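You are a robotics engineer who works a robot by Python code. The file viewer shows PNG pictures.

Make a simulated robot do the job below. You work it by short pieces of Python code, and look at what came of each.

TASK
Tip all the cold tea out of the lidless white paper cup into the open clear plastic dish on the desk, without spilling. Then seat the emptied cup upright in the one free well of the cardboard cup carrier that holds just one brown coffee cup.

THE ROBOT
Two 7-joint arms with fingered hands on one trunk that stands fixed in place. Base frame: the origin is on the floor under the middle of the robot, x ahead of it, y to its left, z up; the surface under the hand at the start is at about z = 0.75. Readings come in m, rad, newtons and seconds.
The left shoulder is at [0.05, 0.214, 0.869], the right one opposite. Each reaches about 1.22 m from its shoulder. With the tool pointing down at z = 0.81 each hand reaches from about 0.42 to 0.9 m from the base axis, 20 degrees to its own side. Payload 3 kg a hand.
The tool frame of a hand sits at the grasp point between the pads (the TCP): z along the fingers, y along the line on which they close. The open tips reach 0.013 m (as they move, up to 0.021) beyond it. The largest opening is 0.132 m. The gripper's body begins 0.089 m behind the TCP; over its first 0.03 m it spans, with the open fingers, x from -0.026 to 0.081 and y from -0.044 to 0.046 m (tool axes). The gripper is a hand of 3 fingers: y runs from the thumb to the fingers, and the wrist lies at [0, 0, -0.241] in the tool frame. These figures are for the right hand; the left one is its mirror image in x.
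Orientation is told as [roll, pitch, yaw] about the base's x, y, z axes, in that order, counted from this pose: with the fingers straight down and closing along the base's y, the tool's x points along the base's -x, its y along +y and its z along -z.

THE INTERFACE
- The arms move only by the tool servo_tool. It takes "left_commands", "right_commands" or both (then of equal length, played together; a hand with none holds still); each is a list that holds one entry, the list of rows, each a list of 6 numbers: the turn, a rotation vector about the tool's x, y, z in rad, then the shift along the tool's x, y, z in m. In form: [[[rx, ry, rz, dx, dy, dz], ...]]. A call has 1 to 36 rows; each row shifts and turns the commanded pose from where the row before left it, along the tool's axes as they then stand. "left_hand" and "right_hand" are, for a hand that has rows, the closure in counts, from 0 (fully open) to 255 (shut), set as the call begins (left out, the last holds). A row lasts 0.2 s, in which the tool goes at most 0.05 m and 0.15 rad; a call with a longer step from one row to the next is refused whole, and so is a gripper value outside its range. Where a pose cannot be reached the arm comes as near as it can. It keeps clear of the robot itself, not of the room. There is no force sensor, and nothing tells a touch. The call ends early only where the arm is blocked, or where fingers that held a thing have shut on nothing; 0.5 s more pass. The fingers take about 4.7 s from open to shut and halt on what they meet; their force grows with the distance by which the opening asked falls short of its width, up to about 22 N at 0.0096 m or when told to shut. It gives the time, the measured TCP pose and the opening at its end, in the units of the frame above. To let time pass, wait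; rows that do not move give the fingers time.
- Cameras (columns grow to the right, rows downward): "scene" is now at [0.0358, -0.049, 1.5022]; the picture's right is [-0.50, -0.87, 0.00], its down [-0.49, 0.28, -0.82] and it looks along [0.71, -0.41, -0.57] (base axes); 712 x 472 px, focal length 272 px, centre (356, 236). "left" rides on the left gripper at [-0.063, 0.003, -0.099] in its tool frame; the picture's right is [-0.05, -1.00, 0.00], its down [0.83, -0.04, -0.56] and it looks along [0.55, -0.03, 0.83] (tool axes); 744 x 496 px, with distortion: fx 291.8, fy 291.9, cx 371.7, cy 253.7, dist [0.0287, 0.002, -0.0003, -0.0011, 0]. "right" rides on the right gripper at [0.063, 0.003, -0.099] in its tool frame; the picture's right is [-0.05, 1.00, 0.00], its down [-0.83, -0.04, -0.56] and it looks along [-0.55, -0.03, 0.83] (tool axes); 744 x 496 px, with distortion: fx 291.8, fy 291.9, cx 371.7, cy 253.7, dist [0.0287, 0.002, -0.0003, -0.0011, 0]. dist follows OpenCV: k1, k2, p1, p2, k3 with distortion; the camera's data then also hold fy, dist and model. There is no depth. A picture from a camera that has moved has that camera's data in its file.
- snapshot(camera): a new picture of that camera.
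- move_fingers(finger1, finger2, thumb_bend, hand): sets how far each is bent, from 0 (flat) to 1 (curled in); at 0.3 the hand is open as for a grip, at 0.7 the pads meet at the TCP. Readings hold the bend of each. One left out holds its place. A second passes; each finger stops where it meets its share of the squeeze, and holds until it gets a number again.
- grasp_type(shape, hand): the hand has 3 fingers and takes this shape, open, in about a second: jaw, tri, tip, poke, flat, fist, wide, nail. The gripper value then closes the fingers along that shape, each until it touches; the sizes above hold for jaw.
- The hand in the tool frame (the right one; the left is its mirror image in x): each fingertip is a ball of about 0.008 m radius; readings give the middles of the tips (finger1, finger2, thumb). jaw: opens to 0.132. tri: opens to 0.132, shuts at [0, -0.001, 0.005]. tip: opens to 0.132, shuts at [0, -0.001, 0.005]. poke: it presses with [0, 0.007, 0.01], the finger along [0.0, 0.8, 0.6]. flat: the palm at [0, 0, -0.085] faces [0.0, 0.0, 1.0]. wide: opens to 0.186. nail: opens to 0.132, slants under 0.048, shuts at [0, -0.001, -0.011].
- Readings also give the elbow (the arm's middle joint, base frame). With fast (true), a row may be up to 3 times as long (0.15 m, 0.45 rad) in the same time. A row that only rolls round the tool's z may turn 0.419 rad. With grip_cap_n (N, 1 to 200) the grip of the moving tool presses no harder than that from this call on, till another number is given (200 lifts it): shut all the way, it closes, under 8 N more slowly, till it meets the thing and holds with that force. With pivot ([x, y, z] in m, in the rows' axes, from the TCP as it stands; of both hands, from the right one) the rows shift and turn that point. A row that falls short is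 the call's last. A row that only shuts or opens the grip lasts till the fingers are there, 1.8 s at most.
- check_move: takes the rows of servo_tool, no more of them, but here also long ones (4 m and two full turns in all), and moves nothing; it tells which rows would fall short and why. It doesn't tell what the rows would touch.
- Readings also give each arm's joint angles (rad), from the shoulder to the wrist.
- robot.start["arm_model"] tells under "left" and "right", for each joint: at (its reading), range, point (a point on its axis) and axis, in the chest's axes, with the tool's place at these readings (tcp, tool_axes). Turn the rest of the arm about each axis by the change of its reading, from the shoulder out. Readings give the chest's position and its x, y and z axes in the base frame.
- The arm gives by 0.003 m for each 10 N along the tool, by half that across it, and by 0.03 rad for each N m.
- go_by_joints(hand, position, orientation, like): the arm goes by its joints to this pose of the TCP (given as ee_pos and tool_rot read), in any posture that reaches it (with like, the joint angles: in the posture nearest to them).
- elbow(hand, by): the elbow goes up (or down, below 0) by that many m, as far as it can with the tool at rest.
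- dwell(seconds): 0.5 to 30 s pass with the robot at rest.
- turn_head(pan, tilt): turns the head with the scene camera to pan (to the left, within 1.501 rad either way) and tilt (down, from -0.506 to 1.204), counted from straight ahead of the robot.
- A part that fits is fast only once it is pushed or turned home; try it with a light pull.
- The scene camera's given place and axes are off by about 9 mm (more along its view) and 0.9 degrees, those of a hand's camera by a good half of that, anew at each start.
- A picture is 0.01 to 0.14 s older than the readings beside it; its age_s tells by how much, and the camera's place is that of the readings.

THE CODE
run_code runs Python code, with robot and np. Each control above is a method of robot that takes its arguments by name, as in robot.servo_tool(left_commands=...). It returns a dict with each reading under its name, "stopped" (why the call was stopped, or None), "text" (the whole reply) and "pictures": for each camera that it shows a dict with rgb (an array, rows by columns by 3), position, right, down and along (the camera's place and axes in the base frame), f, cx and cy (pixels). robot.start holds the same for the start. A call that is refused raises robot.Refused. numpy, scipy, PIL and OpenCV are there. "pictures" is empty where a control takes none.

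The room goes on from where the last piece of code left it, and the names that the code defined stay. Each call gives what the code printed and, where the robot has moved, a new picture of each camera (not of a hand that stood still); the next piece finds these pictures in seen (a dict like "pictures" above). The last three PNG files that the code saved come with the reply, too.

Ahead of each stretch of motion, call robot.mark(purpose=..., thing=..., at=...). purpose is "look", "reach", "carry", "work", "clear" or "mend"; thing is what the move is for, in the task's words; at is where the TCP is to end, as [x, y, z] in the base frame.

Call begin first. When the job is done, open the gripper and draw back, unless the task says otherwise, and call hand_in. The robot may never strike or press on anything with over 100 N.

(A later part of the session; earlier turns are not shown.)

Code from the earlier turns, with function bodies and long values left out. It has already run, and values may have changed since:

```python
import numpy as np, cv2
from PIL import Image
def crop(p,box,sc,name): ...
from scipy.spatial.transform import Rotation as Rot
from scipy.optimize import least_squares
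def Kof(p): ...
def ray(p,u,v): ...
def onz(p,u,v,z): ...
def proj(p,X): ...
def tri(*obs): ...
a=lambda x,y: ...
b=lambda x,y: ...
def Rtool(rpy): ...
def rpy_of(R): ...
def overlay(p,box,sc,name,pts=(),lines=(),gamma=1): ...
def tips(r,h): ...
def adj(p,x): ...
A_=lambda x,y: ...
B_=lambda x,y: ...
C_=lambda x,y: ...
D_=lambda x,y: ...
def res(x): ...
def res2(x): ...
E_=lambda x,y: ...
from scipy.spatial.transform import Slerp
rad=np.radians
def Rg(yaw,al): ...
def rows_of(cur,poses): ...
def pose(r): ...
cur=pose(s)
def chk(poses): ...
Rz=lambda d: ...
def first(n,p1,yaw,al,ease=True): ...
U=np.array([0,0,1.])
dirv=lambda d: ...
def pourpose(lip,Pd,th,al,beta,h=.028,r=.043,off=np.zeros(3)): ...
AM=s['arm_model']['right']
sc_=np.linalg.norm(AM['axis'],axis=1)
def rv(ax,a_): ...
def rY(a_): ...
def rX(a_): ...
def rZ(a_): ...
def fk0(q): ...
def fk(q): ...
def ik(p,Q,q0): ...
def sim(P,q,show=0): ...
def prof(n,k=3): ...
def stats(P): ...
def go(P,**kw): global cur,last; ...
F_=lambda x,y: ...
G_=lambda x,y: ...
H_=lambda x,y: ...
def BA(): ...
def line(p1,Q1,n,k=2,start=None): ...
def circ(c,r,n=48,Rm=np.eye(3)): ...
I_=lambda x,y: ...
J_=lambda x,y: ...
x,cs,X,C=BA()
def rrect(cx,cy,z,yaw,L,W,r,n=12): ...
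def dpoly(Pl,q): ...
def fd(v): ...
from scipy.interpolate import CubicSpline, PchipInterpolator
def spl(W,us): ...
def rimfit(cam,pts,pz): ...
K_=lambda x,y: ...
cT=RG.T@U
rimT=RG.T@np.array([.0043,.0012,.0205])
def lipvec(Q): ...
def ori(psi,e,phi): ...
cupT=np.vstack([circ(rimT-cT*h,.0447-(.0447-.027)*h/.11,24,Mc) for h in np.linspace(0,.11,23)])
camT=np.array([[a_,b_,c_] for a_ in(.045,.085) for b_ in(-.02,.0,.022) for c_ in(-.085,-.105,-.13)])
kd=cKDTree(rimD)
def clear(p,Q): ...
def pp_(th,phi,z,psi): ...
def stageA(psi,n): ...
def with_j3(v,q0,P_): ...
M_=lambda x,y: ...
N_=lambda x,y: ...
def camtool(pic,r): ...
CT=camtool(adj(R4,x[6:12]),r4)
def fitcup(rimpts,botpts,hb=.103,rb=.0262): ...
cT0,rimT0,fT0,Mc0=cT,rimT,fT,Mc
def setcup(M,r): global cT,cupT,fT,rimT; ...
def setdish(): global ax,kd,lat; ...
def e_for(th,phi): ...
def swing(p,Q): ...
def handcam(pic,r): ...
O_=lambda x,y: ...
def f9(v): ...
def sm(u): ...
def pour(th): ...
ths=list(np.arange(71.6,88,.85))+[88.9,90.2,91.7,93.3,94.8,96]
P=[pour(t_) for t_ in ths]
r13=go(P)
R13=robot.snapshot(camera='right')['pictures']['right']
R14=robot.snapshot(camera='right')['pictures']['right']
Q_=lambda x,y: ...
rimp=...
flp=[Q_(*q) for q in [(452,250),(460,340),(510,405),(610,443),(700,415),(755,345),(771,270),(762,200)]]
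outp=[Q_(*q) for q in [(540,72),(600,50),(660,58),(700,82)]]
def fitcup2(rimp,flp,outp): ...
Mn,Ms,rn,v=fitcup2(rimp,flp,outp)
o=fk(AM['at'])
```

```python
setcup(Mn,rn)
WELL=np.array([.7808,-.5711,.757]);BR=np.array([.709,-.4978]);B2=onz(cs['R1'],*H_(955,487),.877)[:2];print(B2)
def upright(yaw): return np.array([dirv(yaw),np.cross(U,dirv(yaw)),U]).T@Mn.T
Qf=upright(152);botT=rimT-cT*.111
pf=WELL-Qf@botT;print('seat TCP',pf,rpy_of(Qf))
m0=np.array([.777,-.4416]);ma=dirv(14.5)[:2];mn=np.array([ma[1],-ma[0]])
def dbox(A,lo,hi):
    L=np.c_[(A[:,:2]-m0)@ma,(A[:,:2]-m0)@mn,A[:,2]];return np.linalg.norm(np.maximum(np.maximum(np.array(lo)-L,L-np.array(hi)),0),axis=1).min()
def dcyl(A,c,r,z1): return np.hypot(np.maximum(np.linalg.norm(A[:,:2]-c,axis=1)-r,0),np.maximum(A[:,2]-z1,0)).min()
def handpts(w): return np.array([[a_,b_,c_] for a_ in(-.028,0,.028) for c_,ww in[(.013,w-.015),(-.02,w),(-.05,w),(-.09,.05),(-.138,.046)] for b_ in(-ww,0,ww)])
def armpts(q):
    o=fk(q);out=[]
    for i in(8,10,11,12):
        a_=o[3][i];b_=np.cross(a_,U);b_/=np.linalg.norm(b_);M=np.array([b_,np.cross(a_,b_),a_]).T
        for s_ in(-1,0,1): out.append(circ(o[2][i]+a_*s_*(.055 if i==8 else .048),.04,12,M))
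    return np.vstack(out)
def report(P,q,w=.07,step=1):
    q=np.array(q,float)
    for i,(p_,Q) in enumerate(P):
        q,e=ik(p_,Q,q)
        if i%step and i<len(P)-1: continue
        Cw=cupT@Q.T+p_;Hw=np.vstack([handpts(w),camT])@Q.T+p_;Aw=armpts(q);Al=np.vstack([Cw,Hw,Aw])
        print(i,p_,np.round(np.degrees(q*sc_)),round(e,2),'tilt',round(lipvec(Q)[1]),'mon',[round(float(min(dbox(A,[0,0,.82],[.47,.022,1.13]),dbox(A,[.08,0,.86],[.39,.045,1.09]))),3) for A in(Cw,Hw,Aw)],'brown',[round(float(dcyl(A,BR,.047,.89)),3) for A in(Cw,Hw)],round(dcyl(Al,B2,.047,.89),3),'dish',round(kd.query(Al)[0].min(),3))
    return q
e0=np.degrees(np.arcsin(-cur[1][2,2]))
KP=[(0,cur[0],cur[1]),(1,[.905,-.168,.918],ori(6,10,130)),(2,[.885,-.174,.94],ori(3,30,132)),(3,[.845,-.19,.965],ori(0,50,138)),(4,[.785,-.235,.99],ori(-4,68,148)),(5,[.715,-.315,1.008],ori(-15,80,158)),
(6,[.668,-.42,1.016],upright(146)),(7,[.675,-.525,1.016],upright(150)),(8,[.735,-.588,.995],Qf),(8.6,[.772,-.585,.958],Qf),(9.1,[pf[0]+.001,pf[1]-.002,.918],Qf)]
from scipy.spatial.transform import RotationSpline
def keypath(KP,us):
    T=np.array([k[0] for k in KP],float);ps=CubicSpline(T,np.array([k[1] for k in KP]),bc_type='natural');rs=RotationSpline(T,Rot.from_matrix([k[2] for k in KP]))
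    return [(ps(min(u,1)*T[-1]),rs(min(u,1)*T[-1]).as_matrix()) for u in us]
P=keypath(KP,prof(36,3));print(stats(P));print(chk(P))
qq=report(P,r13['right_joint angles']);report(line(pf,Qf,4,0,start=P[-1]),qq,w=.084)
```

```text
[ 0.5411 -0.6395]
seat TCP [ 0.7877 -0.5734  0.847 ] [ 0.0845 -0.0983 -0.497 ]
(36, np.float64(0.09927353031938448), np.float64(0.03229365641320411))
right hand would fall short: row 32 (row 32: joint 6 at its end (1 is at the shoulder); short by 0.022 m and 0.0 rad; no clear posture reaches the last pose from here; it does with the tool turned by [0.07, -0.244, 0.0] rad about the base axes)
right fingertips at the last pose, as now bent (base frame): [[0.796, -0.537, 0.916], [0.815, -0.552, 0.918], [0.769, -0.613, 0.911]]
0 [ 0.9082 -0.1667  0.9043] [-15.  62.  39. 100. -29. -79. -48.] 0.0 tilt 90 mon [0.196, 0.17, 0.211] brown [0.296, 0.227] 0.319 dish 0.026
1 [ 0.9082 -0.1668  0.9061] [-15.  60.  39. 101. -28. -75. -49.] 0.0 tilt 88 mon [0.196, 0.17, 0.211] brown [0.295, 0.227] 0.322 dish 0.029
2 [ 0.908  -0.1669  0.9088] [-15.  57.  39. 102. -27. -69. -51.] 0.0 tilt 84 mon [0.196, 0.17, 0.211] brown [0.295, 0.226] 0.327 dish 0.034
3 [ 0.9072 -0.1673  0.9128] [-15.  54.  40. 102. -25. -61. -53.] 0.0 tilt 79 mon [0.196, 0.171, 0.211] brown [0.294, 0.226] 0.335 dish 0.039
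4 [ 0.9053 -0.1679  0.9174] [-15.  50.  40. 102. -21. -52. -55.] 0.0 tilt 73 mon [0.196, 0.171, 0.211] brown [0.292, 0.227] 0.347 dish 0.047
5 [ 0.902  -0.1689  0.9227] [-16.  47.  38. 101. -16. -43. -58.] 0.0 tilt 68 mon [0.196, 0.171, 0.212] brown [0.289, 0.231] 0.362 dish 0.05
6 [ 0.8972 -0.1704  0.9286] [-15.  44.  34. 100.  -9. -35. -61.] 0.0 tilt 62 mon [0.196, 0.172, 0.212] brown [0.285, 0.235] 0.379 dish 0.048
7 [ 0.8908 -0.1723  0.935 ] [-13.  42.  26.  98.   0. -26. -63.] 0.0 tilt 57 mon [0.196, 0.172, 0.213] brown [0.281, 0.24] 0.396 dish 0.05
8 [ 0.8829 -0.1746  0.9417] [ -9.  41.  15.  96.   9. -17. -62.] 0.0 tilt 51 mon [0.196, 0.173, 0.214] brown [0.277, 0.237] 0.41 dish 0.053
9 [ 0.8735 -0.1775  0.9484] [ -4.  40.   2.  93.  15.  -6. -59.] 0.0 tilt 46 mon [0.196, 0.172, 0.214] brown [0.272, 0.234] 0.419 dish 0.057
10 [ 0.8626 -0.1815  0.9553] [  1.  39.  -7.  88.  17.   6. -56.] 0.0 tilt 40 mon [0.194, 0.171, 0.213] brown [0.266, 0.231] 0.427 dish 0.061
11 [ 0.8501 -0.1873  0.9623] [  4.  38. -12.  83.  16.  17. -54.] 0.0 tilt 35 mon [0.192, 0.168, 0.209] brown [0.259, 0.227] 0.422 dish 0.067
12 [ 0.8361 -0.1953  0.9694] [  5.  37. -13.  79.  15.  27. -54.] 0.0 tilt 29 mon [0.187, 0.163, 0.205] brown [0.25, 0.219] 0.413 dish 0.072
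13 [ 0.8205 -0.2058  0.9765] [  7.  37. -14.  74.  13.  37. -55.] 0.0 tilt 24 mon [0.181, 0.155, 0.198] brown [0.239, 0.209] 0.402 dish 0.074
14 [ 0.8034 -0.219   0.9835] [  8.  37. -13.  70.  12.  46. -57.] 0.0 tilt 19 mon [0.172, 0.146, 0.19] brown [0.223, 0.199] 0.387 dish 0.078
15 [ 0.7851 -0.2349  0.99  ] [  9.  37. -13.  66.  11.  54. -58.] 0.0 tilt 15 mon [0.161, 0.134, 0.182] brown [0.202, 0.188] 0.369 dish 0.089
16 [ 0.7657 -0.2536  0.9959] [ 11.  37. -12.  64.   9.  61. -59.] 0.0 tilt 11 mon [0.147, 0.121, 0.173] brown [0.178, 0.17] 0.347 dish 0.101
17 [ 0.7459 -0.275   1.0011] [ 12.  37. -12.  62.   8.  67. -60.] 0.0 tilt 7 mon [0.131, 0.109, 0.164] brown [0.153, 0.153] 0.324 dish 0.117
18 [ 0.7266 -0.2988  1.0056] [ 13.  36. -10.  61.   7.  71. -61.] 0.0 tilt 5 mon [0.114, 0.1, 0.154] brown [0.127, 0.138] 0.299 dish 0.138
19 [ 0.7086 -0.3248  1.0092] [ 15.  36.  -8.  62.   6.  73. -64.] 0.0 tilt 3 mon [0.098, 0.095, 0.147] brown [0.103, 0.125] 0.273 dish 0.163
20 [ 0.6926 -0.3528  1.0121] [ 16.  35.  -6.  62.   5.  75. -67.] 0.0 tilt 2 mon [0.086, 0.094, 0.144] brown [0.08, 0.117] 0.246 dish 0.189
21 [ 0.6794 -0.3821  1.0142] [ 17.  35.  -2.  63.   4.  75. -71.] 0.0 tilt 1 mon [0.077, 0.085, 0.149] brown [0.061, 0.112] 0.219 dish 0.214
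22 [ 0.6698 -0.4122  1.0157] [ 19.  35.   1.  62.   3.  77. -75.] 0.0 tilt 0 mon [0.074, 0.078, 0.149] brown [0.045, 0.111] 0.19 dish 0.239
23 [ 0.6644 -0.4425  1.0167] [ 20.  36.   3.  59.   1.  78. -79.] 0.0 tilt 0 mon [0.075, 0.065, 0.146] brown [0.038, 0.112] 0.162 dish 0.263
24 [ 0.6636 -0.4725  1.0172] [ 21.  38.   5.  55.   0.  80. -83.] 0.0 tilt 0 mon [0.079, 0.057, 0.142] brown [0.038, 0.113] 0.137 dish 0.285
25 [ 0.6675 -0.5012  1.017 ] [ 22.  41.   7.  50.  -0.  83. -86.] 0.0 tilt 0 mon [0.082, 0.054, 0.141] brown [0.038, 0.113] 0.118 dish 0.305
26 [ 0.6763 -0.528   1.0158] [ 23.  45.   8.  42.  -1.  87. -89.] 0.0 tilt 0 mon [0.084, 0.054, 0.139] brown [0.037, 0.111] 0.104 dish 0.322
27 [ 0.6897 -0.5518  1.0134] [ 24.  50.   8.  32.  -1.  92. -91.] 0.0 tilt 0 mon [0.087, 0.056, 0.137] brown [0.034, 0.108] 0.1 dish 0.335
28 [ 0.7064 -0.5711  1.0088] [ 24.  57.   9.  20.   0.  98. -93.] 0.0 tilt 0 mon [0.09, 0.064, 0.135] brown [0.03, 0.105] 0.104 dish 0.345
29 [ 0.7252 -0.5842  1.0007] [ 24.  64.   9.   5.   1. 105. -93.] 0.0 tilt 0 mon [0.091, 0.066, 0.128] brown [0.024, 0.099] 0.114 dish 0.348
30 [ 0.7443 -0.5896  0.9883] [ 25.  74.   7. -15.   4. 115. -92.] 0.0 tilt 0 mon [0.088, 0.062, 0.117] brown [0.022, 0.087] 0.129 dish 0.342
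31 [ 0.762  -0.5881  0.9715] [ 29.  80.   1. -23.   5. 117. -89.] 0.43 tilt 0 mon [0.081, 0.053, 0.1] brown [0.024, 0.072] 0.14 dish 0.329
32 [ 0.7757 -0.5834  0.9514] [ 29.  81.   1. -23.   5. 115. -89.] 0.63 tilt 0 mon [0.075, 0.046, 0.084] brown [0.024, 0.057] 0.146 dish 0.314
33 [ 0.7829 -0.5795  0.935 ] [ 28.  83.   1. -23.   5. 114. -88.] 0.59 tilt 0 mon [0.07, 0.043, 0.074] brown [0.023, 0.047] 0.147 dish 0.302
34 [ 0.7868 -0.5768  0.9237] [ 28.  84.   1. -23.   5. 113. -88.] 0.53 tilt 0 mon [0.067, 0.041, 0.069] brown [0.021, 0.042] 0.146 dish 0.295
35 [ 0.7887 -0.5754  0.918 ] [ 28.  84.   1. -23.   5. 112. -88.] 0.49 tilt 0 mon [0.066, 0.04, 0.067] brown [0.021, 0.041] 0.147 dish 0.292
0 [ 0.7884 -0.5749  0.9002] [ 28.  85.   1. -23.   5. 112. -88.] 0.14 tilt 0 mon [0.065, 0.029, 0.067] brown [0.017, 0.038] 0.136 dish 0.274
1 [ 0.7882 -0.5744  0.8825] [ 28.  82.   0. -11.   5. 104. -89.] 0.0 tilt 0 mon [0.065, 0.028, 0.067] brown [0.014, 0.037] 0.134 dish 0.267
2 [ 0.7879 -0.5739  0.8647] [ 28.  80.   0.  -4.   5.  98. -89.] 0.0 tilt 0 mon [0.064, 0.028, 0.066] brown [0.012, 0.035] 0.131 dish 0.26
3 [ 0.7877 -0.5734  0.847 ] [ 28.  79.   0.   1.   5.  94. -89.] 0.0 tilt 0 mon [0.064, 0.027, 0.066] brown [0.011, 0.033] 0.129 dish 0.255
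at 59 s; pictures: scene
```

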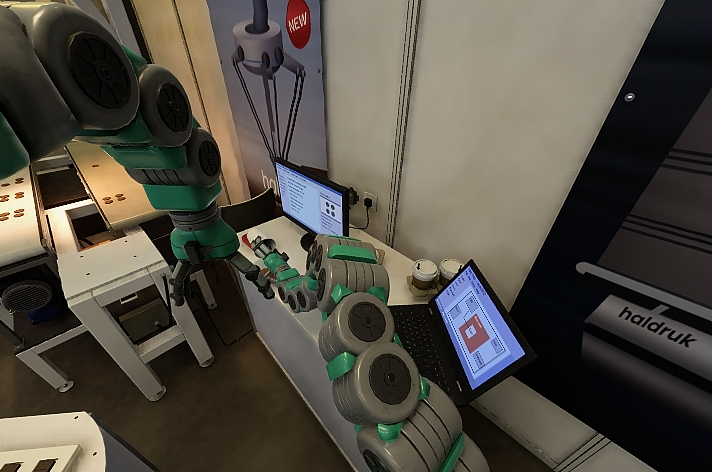

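```python
def lean(d,yaw=152,dr=175): return rv(np.cross(U,dirv(dr)),rad(d))@upright(yaw)
def bybot(b,Q): return np.array(b)-Q@botT,Q
KP=KP[:6]+[(6,[.668,-.42,1.016],lean(3,146)),(7,[.672,-.525,1.016],lean(6,150)),(8,[.728,-.588,.995],lean(8)),(8.6,[.762,-.586,.955],lean(8)),(9.15,)+bybot(WELL+[.001,-.002,.062],lean(6))]
P=keypath(KP,prof(36,3));print(stats(P));t=chk(P);print(t)
PD=[bybot(WELL+[0,0,h],lean(d)) for h,d in [(.045,5),(.03,3.5),(.015,2),(0,.5)]]
t2=chk(P[1::2]+PD);print(t2)
qq=report(P,r13['right_joint angles'],step=3);report(PD,qq,w=.084)
if t.startswith('every') and t2.startswith('every'):
    robot.mark(purpose='carry',thing='emptied white paper cup, to the free well of the cup carrier',at=[float(v) for v in pf])
    r15=go(P,grip_cap_n=6);print(r15['right_fingertips'])
```

```text
(36, np.float64(0.09998615808663486), np.float64(0.0324075556528329))
every row is in reach
right fingertips at the last pose, as now bent (base frame): [[0.787, -0.536, 0.908], [0.806, -0.551, 0.912], [0.761, -0.612, 0.901]]
every row is in reach
right fingertips at the last pose, as now bent (base frame): [[0.794, -0.535, 0.845], [0.814, -0.55, 0.847], [0.767, -0.611, 0.84]]
0 [ 0.9082 -0.1667  0.9043] [-15.  62.  39. 100. -29. -79. -48.] 0.0 tilt 90 mon [0.196, 0.17, 0.211] brown [0.296, 0.227] 0.319 dish 0.026
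3 [ 0.9072 -0.1673  0.9129] [-15.  54.  40. 102. -25. -61. -53.] 0.0 tilt 79 mon [0.196, 0.171, 0.211] brown [0.294, 0.226] 0.336 dish 0.039
6 [ 0.897  -0.1705  0.9288] [-15.  44.  34. 100.  -8. -35. -61.] 0.0 tilt 62 mon [0.196, 0.172, 0.212] brown [0.285, 0.236] 0.38 dish 0.049
9 [ 0.8731 -0.1777  0.9487] [ -4.  40.   2.  93.  15.  -5. -59.] 0.0 tilt 45 mon [0.196, 0.172, 0.214] brown [0.271, 0.234] 0.42 dish 0.057
12 [ 0.8351 -0.1958  0.9699] [  6.  37. -13.  78.  15.  28. -54.] 0.0 tilt 29 mon [0.187, 0.162, 0.205] brown [0.25, 0.218] 0.412 dish 0.073
15 [ 0.7836 -0.2363  0.9905] [  9.  37. -13.  66.  10.  55. -58.] 0.0 tilt 14 mon [0.16, 0.133, 0.181] brown [0.201, 0.186] 0.367 dish 0.09
18 [ 0.7248 -0.3012  1.006 ] [ 13.  36. -10.  61.   7.  71. -61.] 0.0 tilt 5 mon [0.112, 0.1, 0.153] brown [0.125, 0.137] 0.297 dish 0.141
21 [ 0.6784 -0.3854  1.0144] [ 17.  33.  -2.  66.   4.  72. -72.] 0.0 tilt 2 mon [0.077, 0.084, 0.154] brown [0.058, 0.112] 0.216 dish 0.215
24 [ 0.6626 -0.4763  1.0171] [ 21.  34.   7.  63.  -0.  72. -84.] 0.0 tilt 5 mon [0.082, 0.06, 0.156] brown [0.038, 0.111] 0.137 dish 0.285
27 [ 0.6877 -0.5548  1.0133] [ 23.  43.  12.  47.  -1.  78. -93.] 0.0 tilt 7 mon [0.093, 0.062, 0.154] brown [0.032, 0.106] 0.104 dish 0.336
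30 [ 0.7394 -0.59    0.9851] [ 22.  56.  14.  26.   2.  84. -96.] 0.0 tilt 8 mon [0.091, 0.066, 0.129] brown [0.025, 0.083] 0.127 dish 0.342
33 [ 0.7738 -0.5792  0.9269] [ 21.  65.  12.  20.   3.  84. -94.] 0.0 tilt 7 mon [0.071, 0.042, 0.085] brown [0.018, 0.036] 0.132 dish 0.3
35 [ 0.7793 -0.5746  0.9092] [ 20.  67.  12.  18.   3.  84. -94.] 0.0 tilt 6 mon [0.066, 0.037, 0.077] brown [0.013, 0.03] 0.134 dish 0.289
0 [ 0.7799 -0.5727  0.8923] [ 20.  68.  12.  18.   3.  84. -93.] 0.0 tilt 5 mon [0.064, 0.024, 0.074] brown [0.009, 0.032] 0.124 dish 0.27
1 [ 0.7822 -0.573   0.8773] [ 20.  71.  11.  14.   3.  86. -93.] 0.0 tilt 3 mon [0.064, 0.024, 0.071] brown [0.007, 0.03] 0.124 dish 0.264
2 [ 0.7846 -0.5732  0.8622] [ 20.  75.  11.   9.   3.  89. -93.] 0.0 tilt 2 mon [0.064, 0.026, 0.068] brown [0.008, 0.032] 0.125 dish 0.259
3 [ 0.7869 -0.5734  0.847 ] [ 21.  79.  10.   2.   3.  93. -92.] 0.0 tilt 0 mon [0.064, 0.027, 0.066] brown [0.01, 0.032] 0.128 dish 0.255
stopped None t 66.8 pos [ 0.7794 -0.5744  0.9103] err [0.0001 0.0002 0.0011] [ 0.0002 -0.0079  0.002 ] gap 0.0622 q [ 29.  66.   0.  22.   8.  82. -92.]
[[0.0118, 0.0384, 0.0052], [-0.0115, 0.0332, 0.0051], [0.0, -0.0437, 0.0043]]
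at 67 s; pictures: scene, right
```

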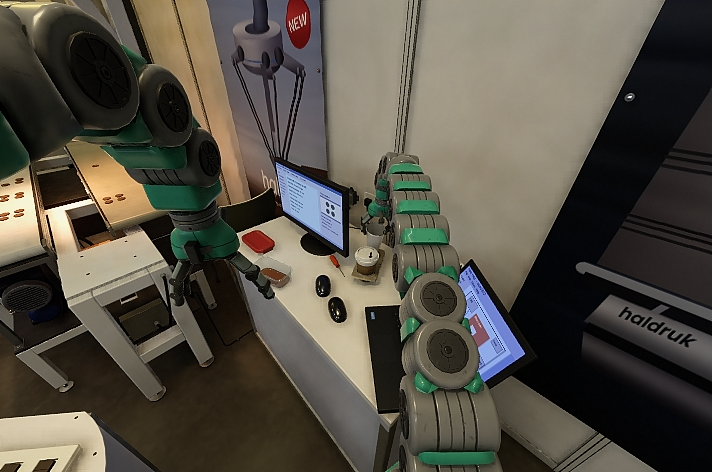

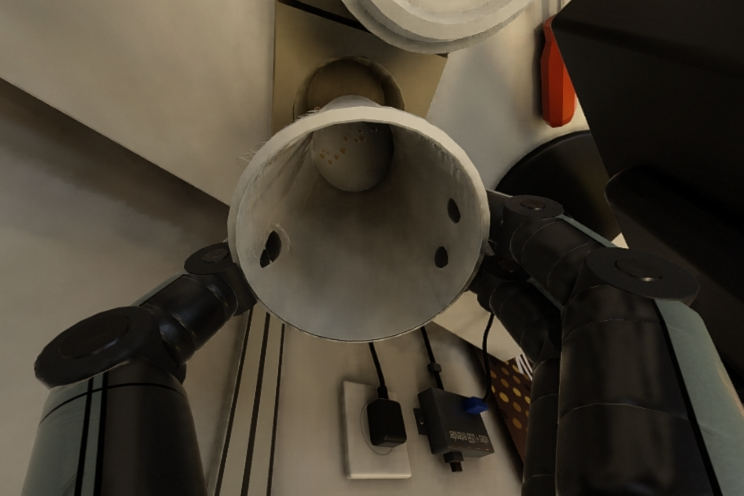

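```python
R15=seen['right'];S15=seen['scene'];p15,Q15=pose(r15);c15=handcam(R15,r15)
print(c15['position'],adj(R15,x[6:12])['position'])
overlay(c15,(220,20,500,220),5,'a.png',pts=list(circ(C['well'],C['well'][3],16))+list(circ(C['wellb'],C['wellb'][3],16)),lines=[circ(botT,.0285,48,Ms)@Q15.T+p15],gamma=.5)
overlay(adj(S15,x[:6]),(235,190,400,310),8,'b.png',lines=[circ(botT,.0275,48,Ms)@Q15.T+p15],gamma=.9)
overlay(R15,(200,80,500,350),4,'c.png',gamma=.45)
```

```text
[ 0.7082 -0.5435  0.9949] [ 0.7106 -0.5445  0.9942]
at 67 s; pictures: a.png, b.png, c.png
```

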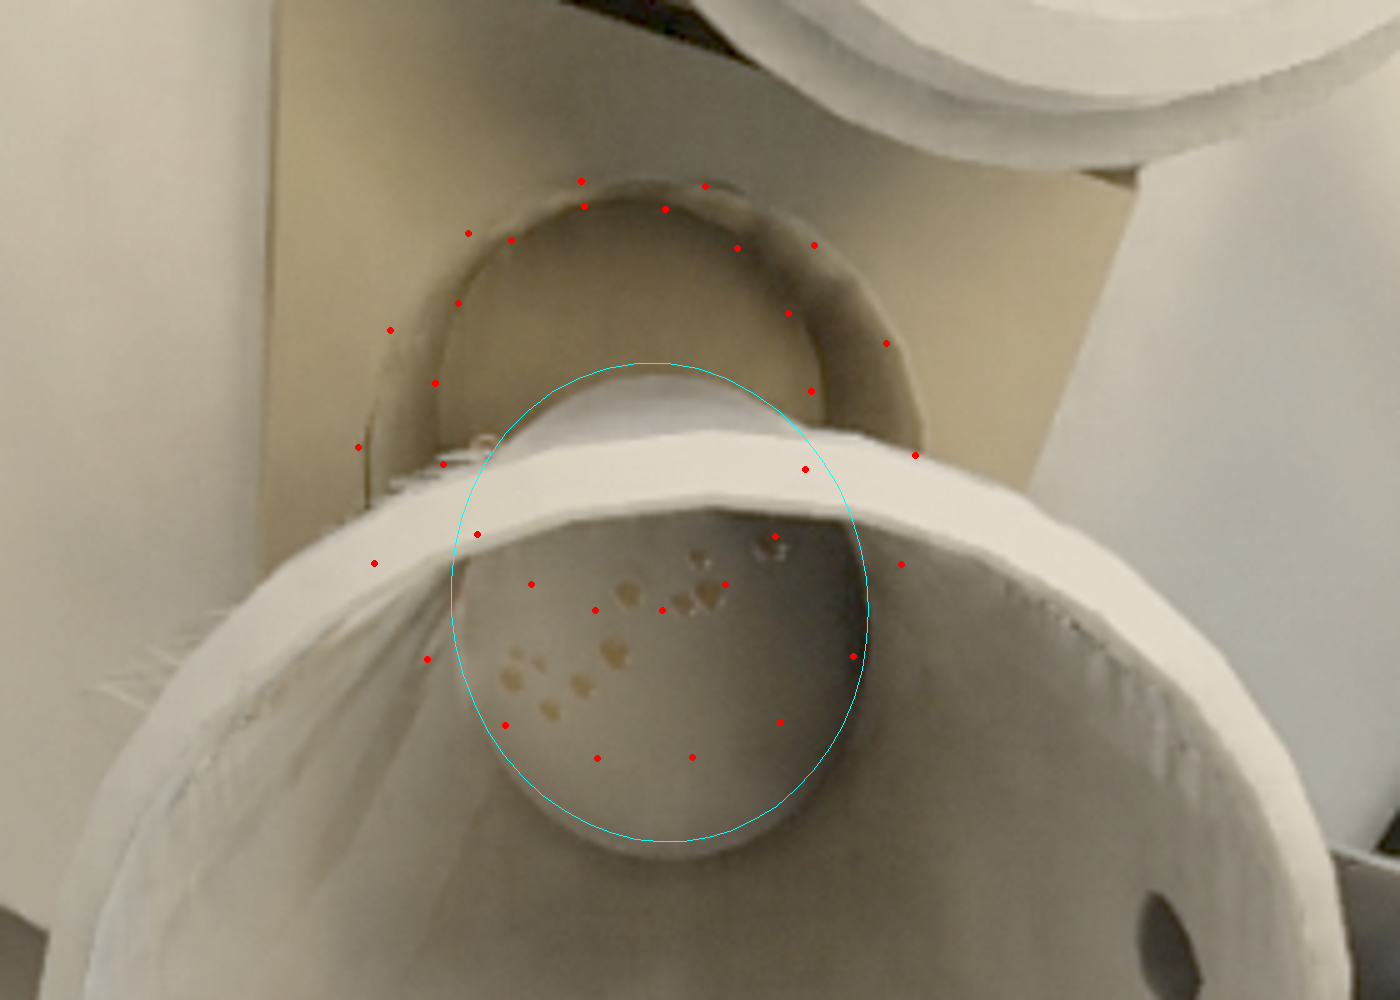

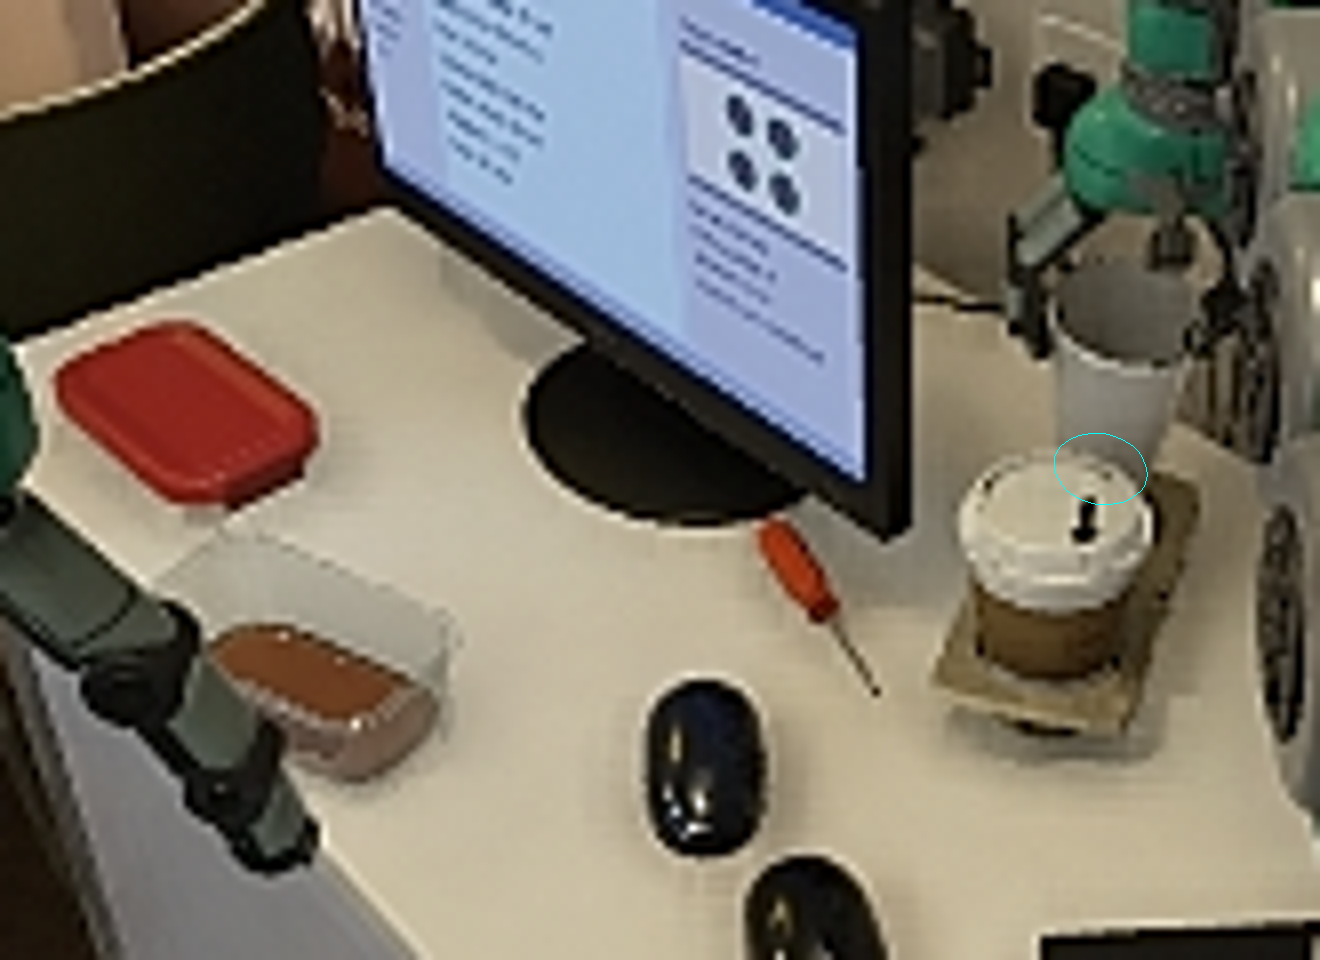

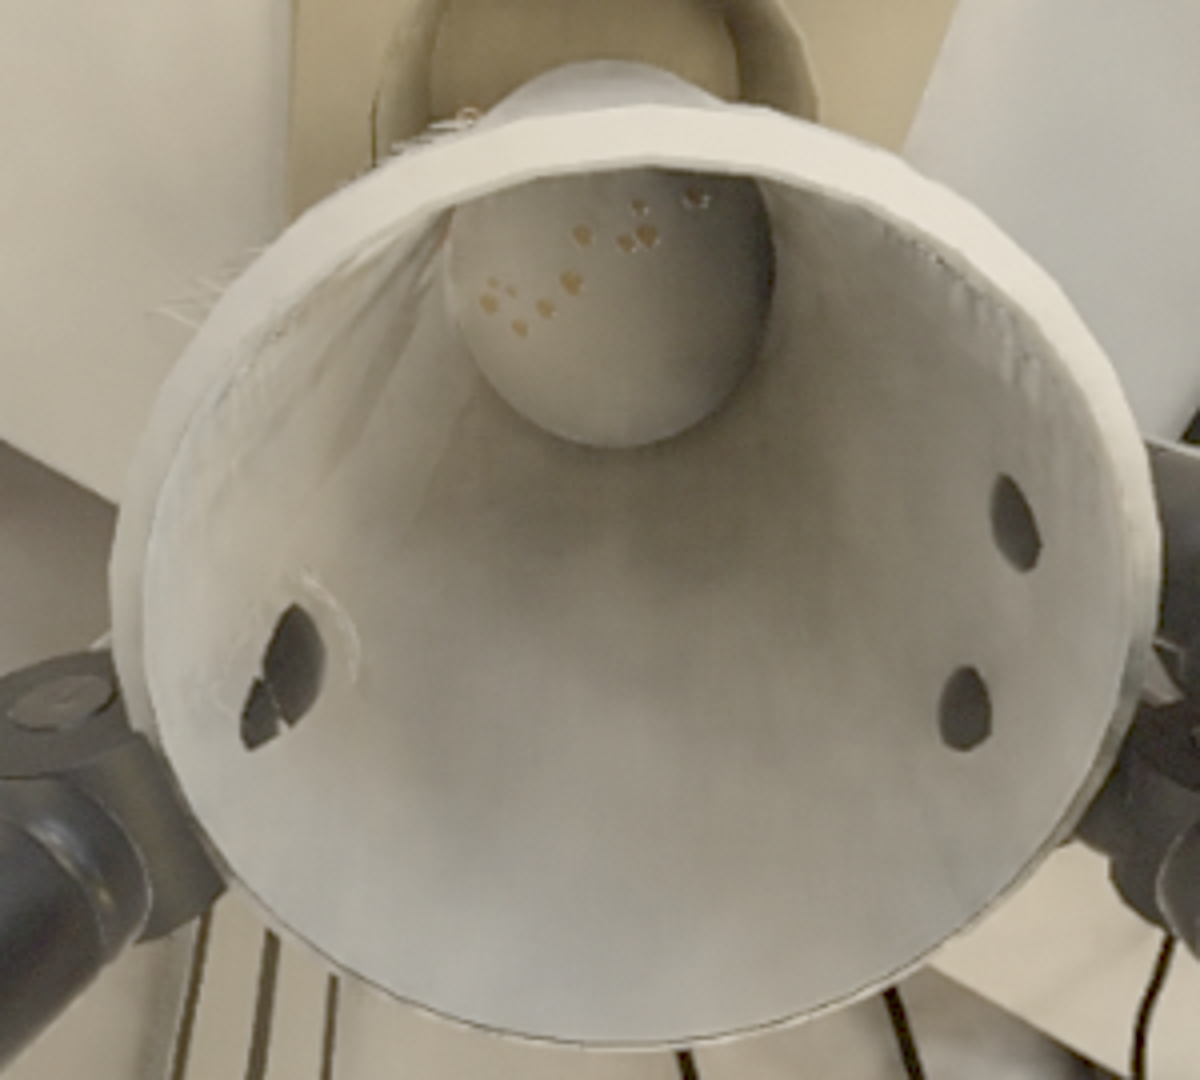

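```python
Mn=Mc0@Rot.from_rotvec([0,rad(-39.8),0]).as_matrix()@Rot.from_rotvec([rad(4.5),0,0]).as_matrix();Ms=Mn@np.diag([1,.91,1])
setcup(Mn,[.0053,.0004,-.0216]);botT=rimT-cT*.111
WELL=np.array([.7813,-.5703,.7555])
b0=cur[0]+cur[1]@botT
P=[]
for u in prof(11,3):
    w=min(1,u*2.5);b_=np.r_[b0[:2]+(WELL[:2]-b0[:2])*w,b0[2]+(WELL[2]-b0[2])*u]
    P.append(bybot(b_,Slerp([0,1],Rot.from_matrix([cur[1],lean(.3)]))(min(1,u*1.1)).as_matrix()))
t=chk(P);print(b0,t,stats(P));report(P,r15['right_joint angles'],step=2)
if t.startswith('every'):
    robot.mark(purpose='carry',thing='emptied white paper cup, into the free well of the cup carrier',at=[float(v) for v in P[-1][0]])
    r16=go(P);print(r16['right_fingertips'])
    R16=robot.snapshot(camera='right')['pictures']['right'];p16,Q16=pose(r16)
    overlay(handcam(R16,r16),(200,0,520,360),3,'a.png',pts=list(circ(C['well'],C['well'][3],16)),lines=[circ(rimT-cT*.1036,.0268,48,Ms)@Q16.T+p16],gamma=.5)
```

```text
[ 0.7833 -0.5734  0.8191] every row is in reach
right fingertips at the last pose, as now bent (base frame): [[0.796, -0.533, 0.844], [0.815, -0.548, 0.846], [0.768, -0.611, 0.839]] (11, np.float64(0.015850835100456748), np.float64(0.008150193815620913))
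0 [ 0.7795 -0.5744  0.9073] [ 29.  66.   0.  20.   7.  83. -91.] 0.0 tilt 7 mon [0.066, 0.037, 0.077] brown [0.013, 0.03] 0.133 dish 0.289
2 [ 0.7805 -0.5734  0.8974] [ 29.  68.  -0.  17.   7.  85. -91.] 0.0 tilt 6 mon [0.065, 0.036, 0.074] brown [0.011, 0.029] 0.133 dish 0.284
4 [ 0.7823 -0.572   0.8815] [ 29.  71.  -1.  13.   6.  88. -90.] 0.0 tilt 4 mon [0.063, 0.035, 0.07] brown [0.008, 0.03] 0.133 dish 0.277
6 [ 0.7852 -0.5722  0.8655] [ 29.  76.  -1.   6.   5.  92. -89.] 0.0 tilt 2 mon [0.063, 0.036, 0.067] brown [0.008, 0.032] 0.134 dish 0.272
8 [ 0.7876 -0.5725  0.8515] [ 29.  81.  -1.  -3.   5.  97. -89.] 0.0 tilt 0 mon [0.063, 0.037, 0.065] brown [0.01, 0.033] 0.134 dish 0.268
10 [ 0.7877 -0.5725  0.8455] [ 29.  81.  -1.  -2.   5.  96. -89.] 0.0 tilt 0 mon [0.063, 0.037, 0.065] brown [0.01, 0.032] 0.133 dish 0.266
stopped None t 70.0 pos [ 0.7891 -0.5722  0.8473] err [0.0014 0.0003 0.0018] [ 0.0028 -0.0034  0.0008] gap 0.0618 q [ 29.  81.  -1.  -3.   5.  97. -89.]
[[0.0118, 0.0384, 0.0052], [-0.0115, 0.0332, 0.0051], [0.0, -0.0437, 0.0043]]
at 70 s; pictures: scene, right, a.png
```

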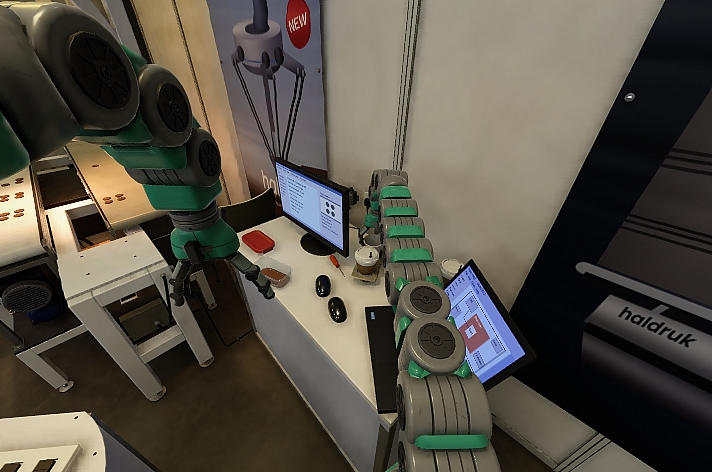

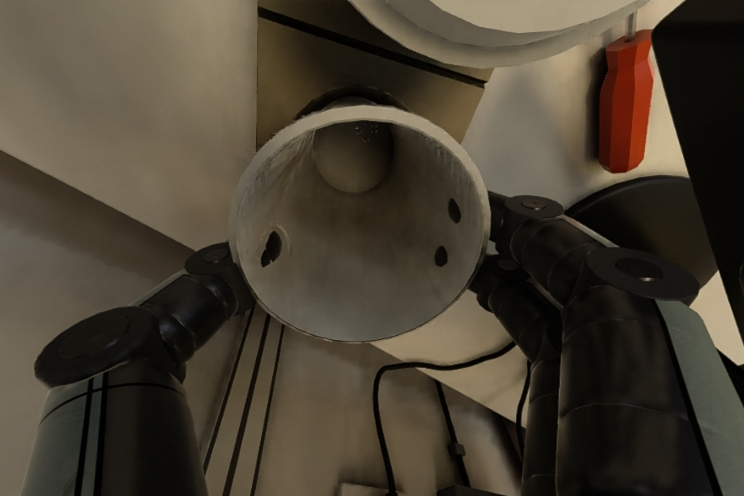

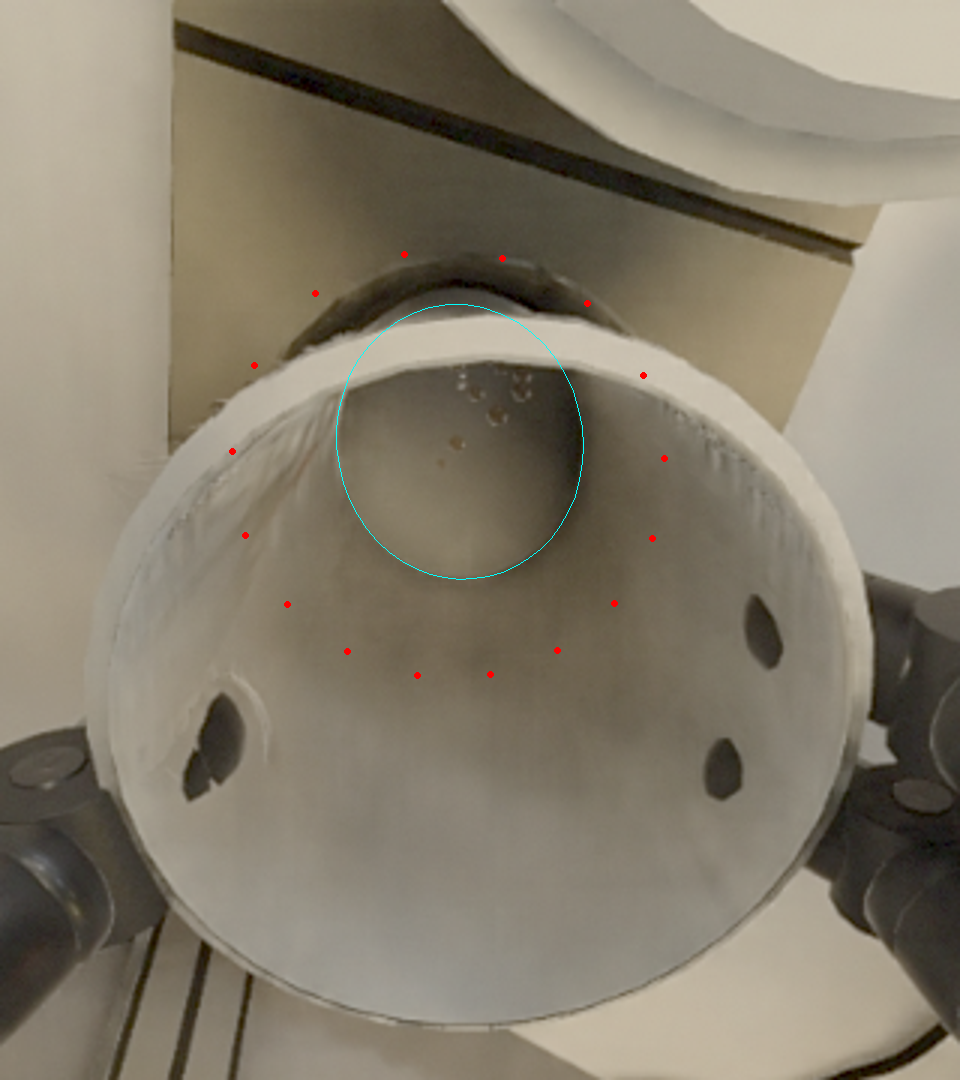

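```python
P=line(cur[0]+[-.0005,.0005,-.004],cur[1],3,1)
r17=go(P);print(r17['right_fingertips'])
R17=robot.snapshot(camera='right')['pictures']['right']
im=np.hstack([cv2.resize(q['rgb'][0:360,210:510],None,fx=2.5,fy=2.5,interpolation=cv2.INTER_CUBIC) for q in (R16,R17)])
Image.fromarray((255*(im/255.)**.55).astype(np.uint8)).save('a.png')
d=np.clip(128+4*(R17['rgb'].astype(int)-R16['rgb']),0,255).astype(np.uint8);Image.fromarray(d).resize((1116,744)).save('b.png')
```

```text
stopped None t 73.4 pos [ 0.7873 -0.571   0.8456] err [0.0001 0.001  0.0041] [ 0.0033 -0.0025  0.0008] gap 0.0622 q [ 29.  80.  -1.  -1.   5.  96. -89.]
[[0.0118, 0.0384, 0.0052], [-0.0115, 0.0332, 0.0051], [0.0, -0.0437, 0.0043]]
at 74 s; pictures: scene, a.png, b.png
```

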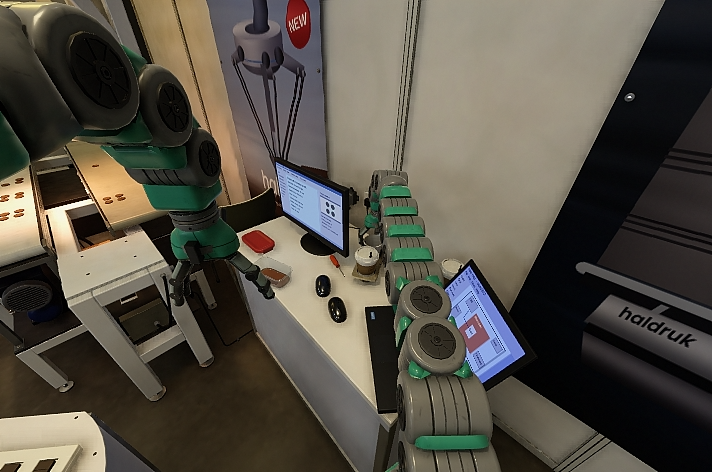

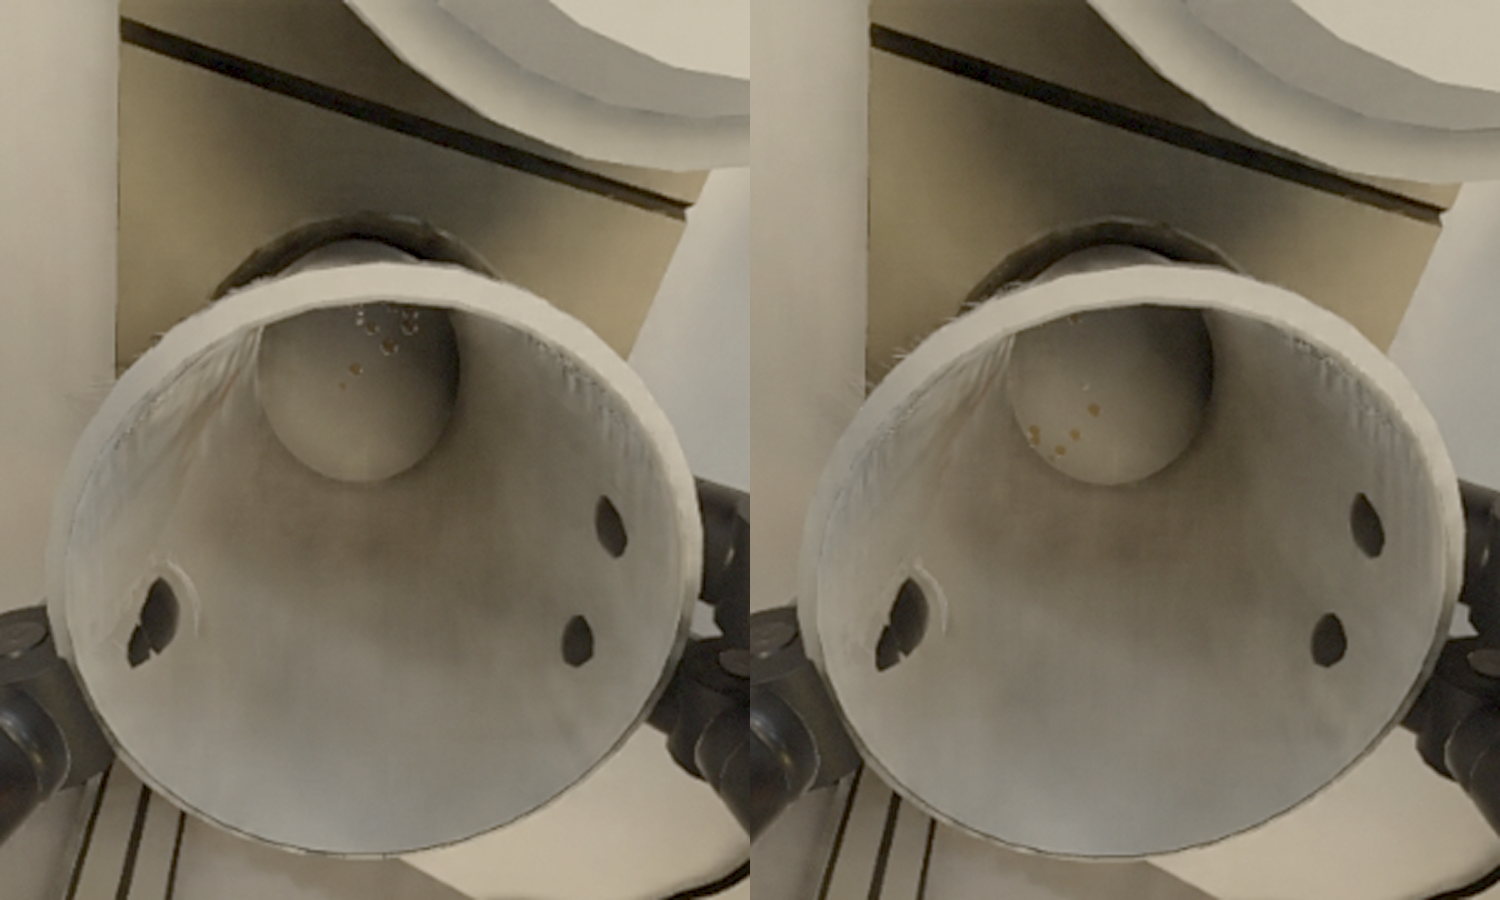

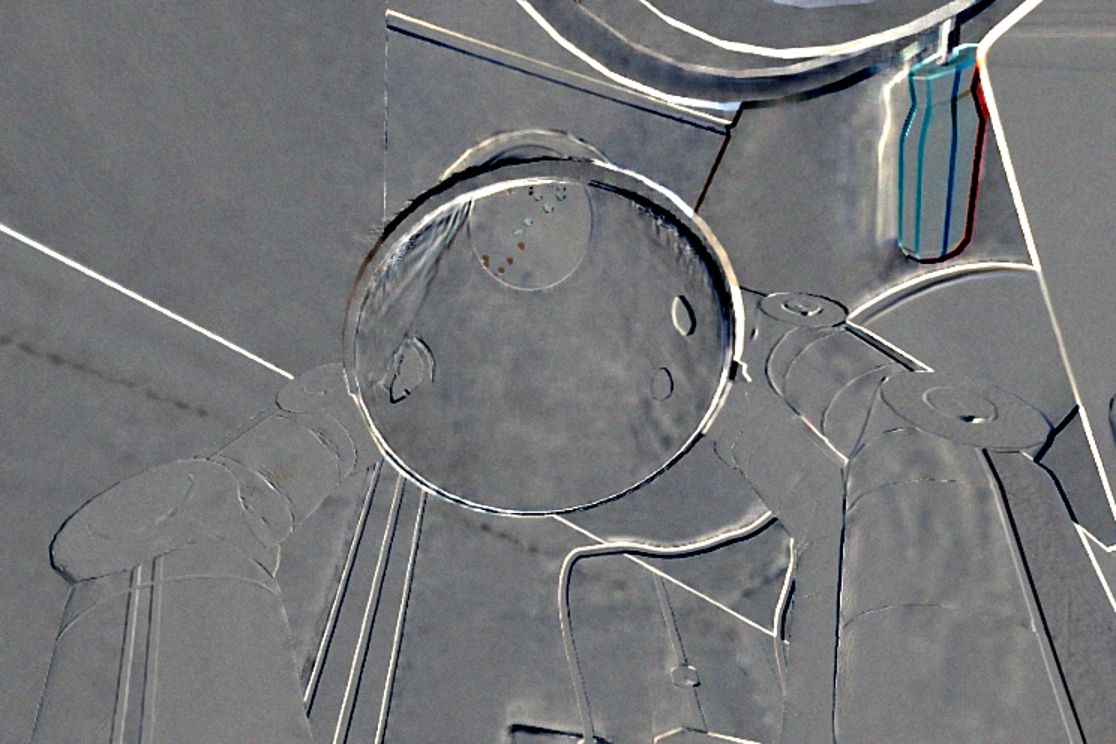

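```python
KP=[(0,cur[0],cur[1]),(.5,cur[0]+[-.0005,0,.024],lean(3)),(1.1,cur[0]+[-.003,-.001,.056],lean(7)),(2,[.765,-.578,.945],lean(10)),(3,[.715,-.572,.99],lean(10)),(4,[.65,-.552,1.03],lean(8))]
P=keypath(KP,prof(16,3));t=chk(P);print(t,stats(P));report(P,r17['right_joint angles'],w=.08,step=2)
if t.startswith('every'):
    robot.mark(purpose='clear',thing='emptied white paper cup seated in the carrier',at=[.65,-.552,1.03])
    r18=go([cur],right_hand=42);print(r18['right_fingertips'])
    if r18['right_finger_gap']>.1:
        r19=go(P)
```

```text
every row is in reach
right fingertips at the last pose, as now bent (base frame): [[0.659, -0.512, 1.029], [0.677, -0.527, 1.033], [0.631, -0.59, 1.021]] (16, np.float64(0.0358947373268209), np.float64(0.024171438803263934))
0 [ 0.7871 -0.572   0.8451] [ 29.  79.  -1.   2.   5.  94. -89.] 0.0 tilt 1 mon [0.062, 0.029, 0.065] brown [0.009, 0.031] 0.131 dish 0.257
2 [ 0.7867 -0.572   0.8636] [ 29.  75.  -1.   9.   6.  89. -90.] 0.0 tilt 3 mon [0.062, 0.028, 0.067] brown [0.009, 0.032] 0.13 dish 0.262
4 [ 0.7844 -0.5729  0.8962] [ 29.  67.  -0.  20.   7.  82. -91.] 0.0 tilt 7 mon [0.064, 0.027, 0.074] brown [0.012, 0.035] 0.131 dish 0.275
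6 [ 0.7743 -0.5766  0.9293] [ 29.  62.   1.  27.   8.  78. -93.] 0.0 tilt 9 mon [0.068, 0.03, 0.085] brown [0.017, 0.038] 0.128 dish 0.291
8 [ 0.7524 -0.5779  0.9597] [ 30.  56.   2.  34.   8.  77. -95.] 0.0 tilt 10 mon [0.075, 0.039, 0.106] brown [0.015, 0.056] 0.121 dish 0.309
10 [ 0.7196 -0.5731  0.9868] [ 30.  49.   3.  42.   8.  75. -96.] 0.0 tilt 10 mon [0.086, 0.052, 0.132] brown [0.007, 0.079] 0.108 dish 0.327
12 [ 0.6808 -0.5622  1.0118] [ 31.  42.   3.  51.   7.  75. -96.] 0.0 tilt 9 mon [0.104, 0.063, 0.164] brown [0.031, 0.106] 0.097 dish 0.344
14 [ 0.6552 -0.5538  1.027 ] [ 32.  38.   3.  56.   7.  75. -97.] 0.0 tilt 8 mon [0.119, 0.08, 0.186] brown [0.048, 0.125] 0.087 dish 0.352
15 [ 0.65  -0.552  1.03 ] [ 32.  37.   3.  57.   7.  75. -97.] 0.0 tilt 8 mon [0.122, 0.084, 0.191] brown [0.052, 0.129] 0.086 dish 0.354
stopped None t 77.1 pos [ 0.7866 -0.5724  0.8432] err [-0.0006 -0.0004  0.0017] [ 0.0037 -0.0039  0.0019] gap 0.1083 q [ 29.  80.  -1.  -1.   5.  95. -89.]
[[0.0123, 0.0632, 0.0053], [-0.0121, 0.0629, 0.005], [0.0002, -0.0642, 0.0035]]
stopped None t 80.7 pos [ 0.6498 -0.5524  1.0316] err [-0.0002 -0.0004  0.0016] [-0.0026 -0.006  -0.0063] gap 0.1083 q [ 31.  37.   3.  57.   6.  74. -96.]
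at 81 s; pictures: scene, right
```

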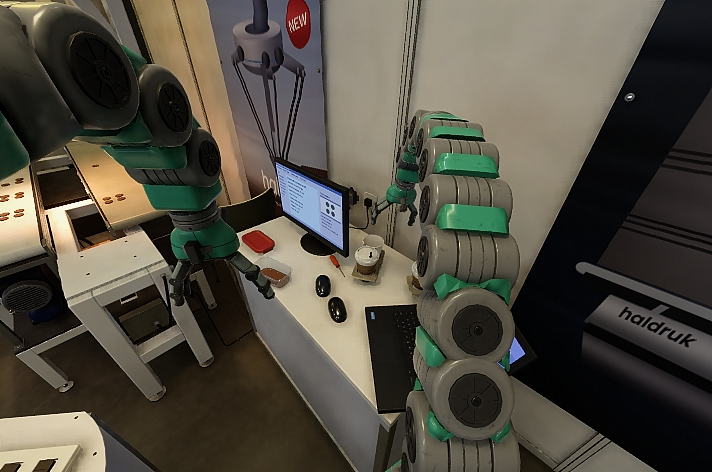

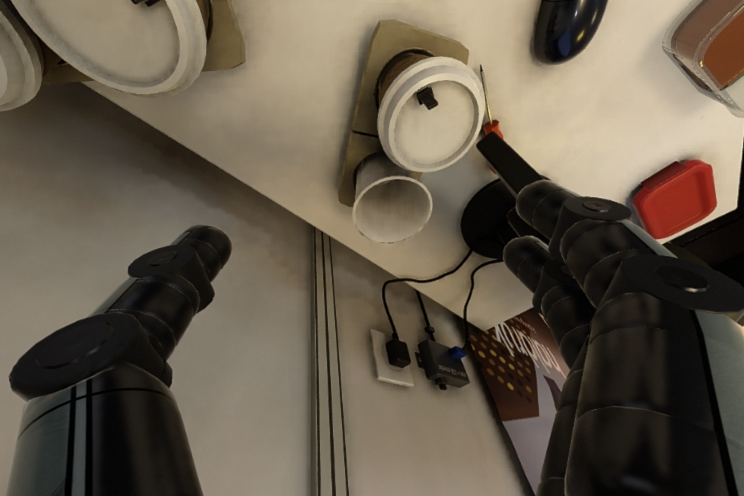

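```python
R19=seen['right'];c19=adj(R19,x[6:12])
overlay(c19,(310,0,744,270),3,'a.png',pts=list(circ([.7810,-.5708,.866],.0447,12))+[X['cc1'],X['cc3'],X['fold']],gamma=.7)
overlay(seen['scene'],(225,200,405,340),7,'b.png',gamma=.9)
```

```text
at 81 s; pictures: a.png, b.png
```

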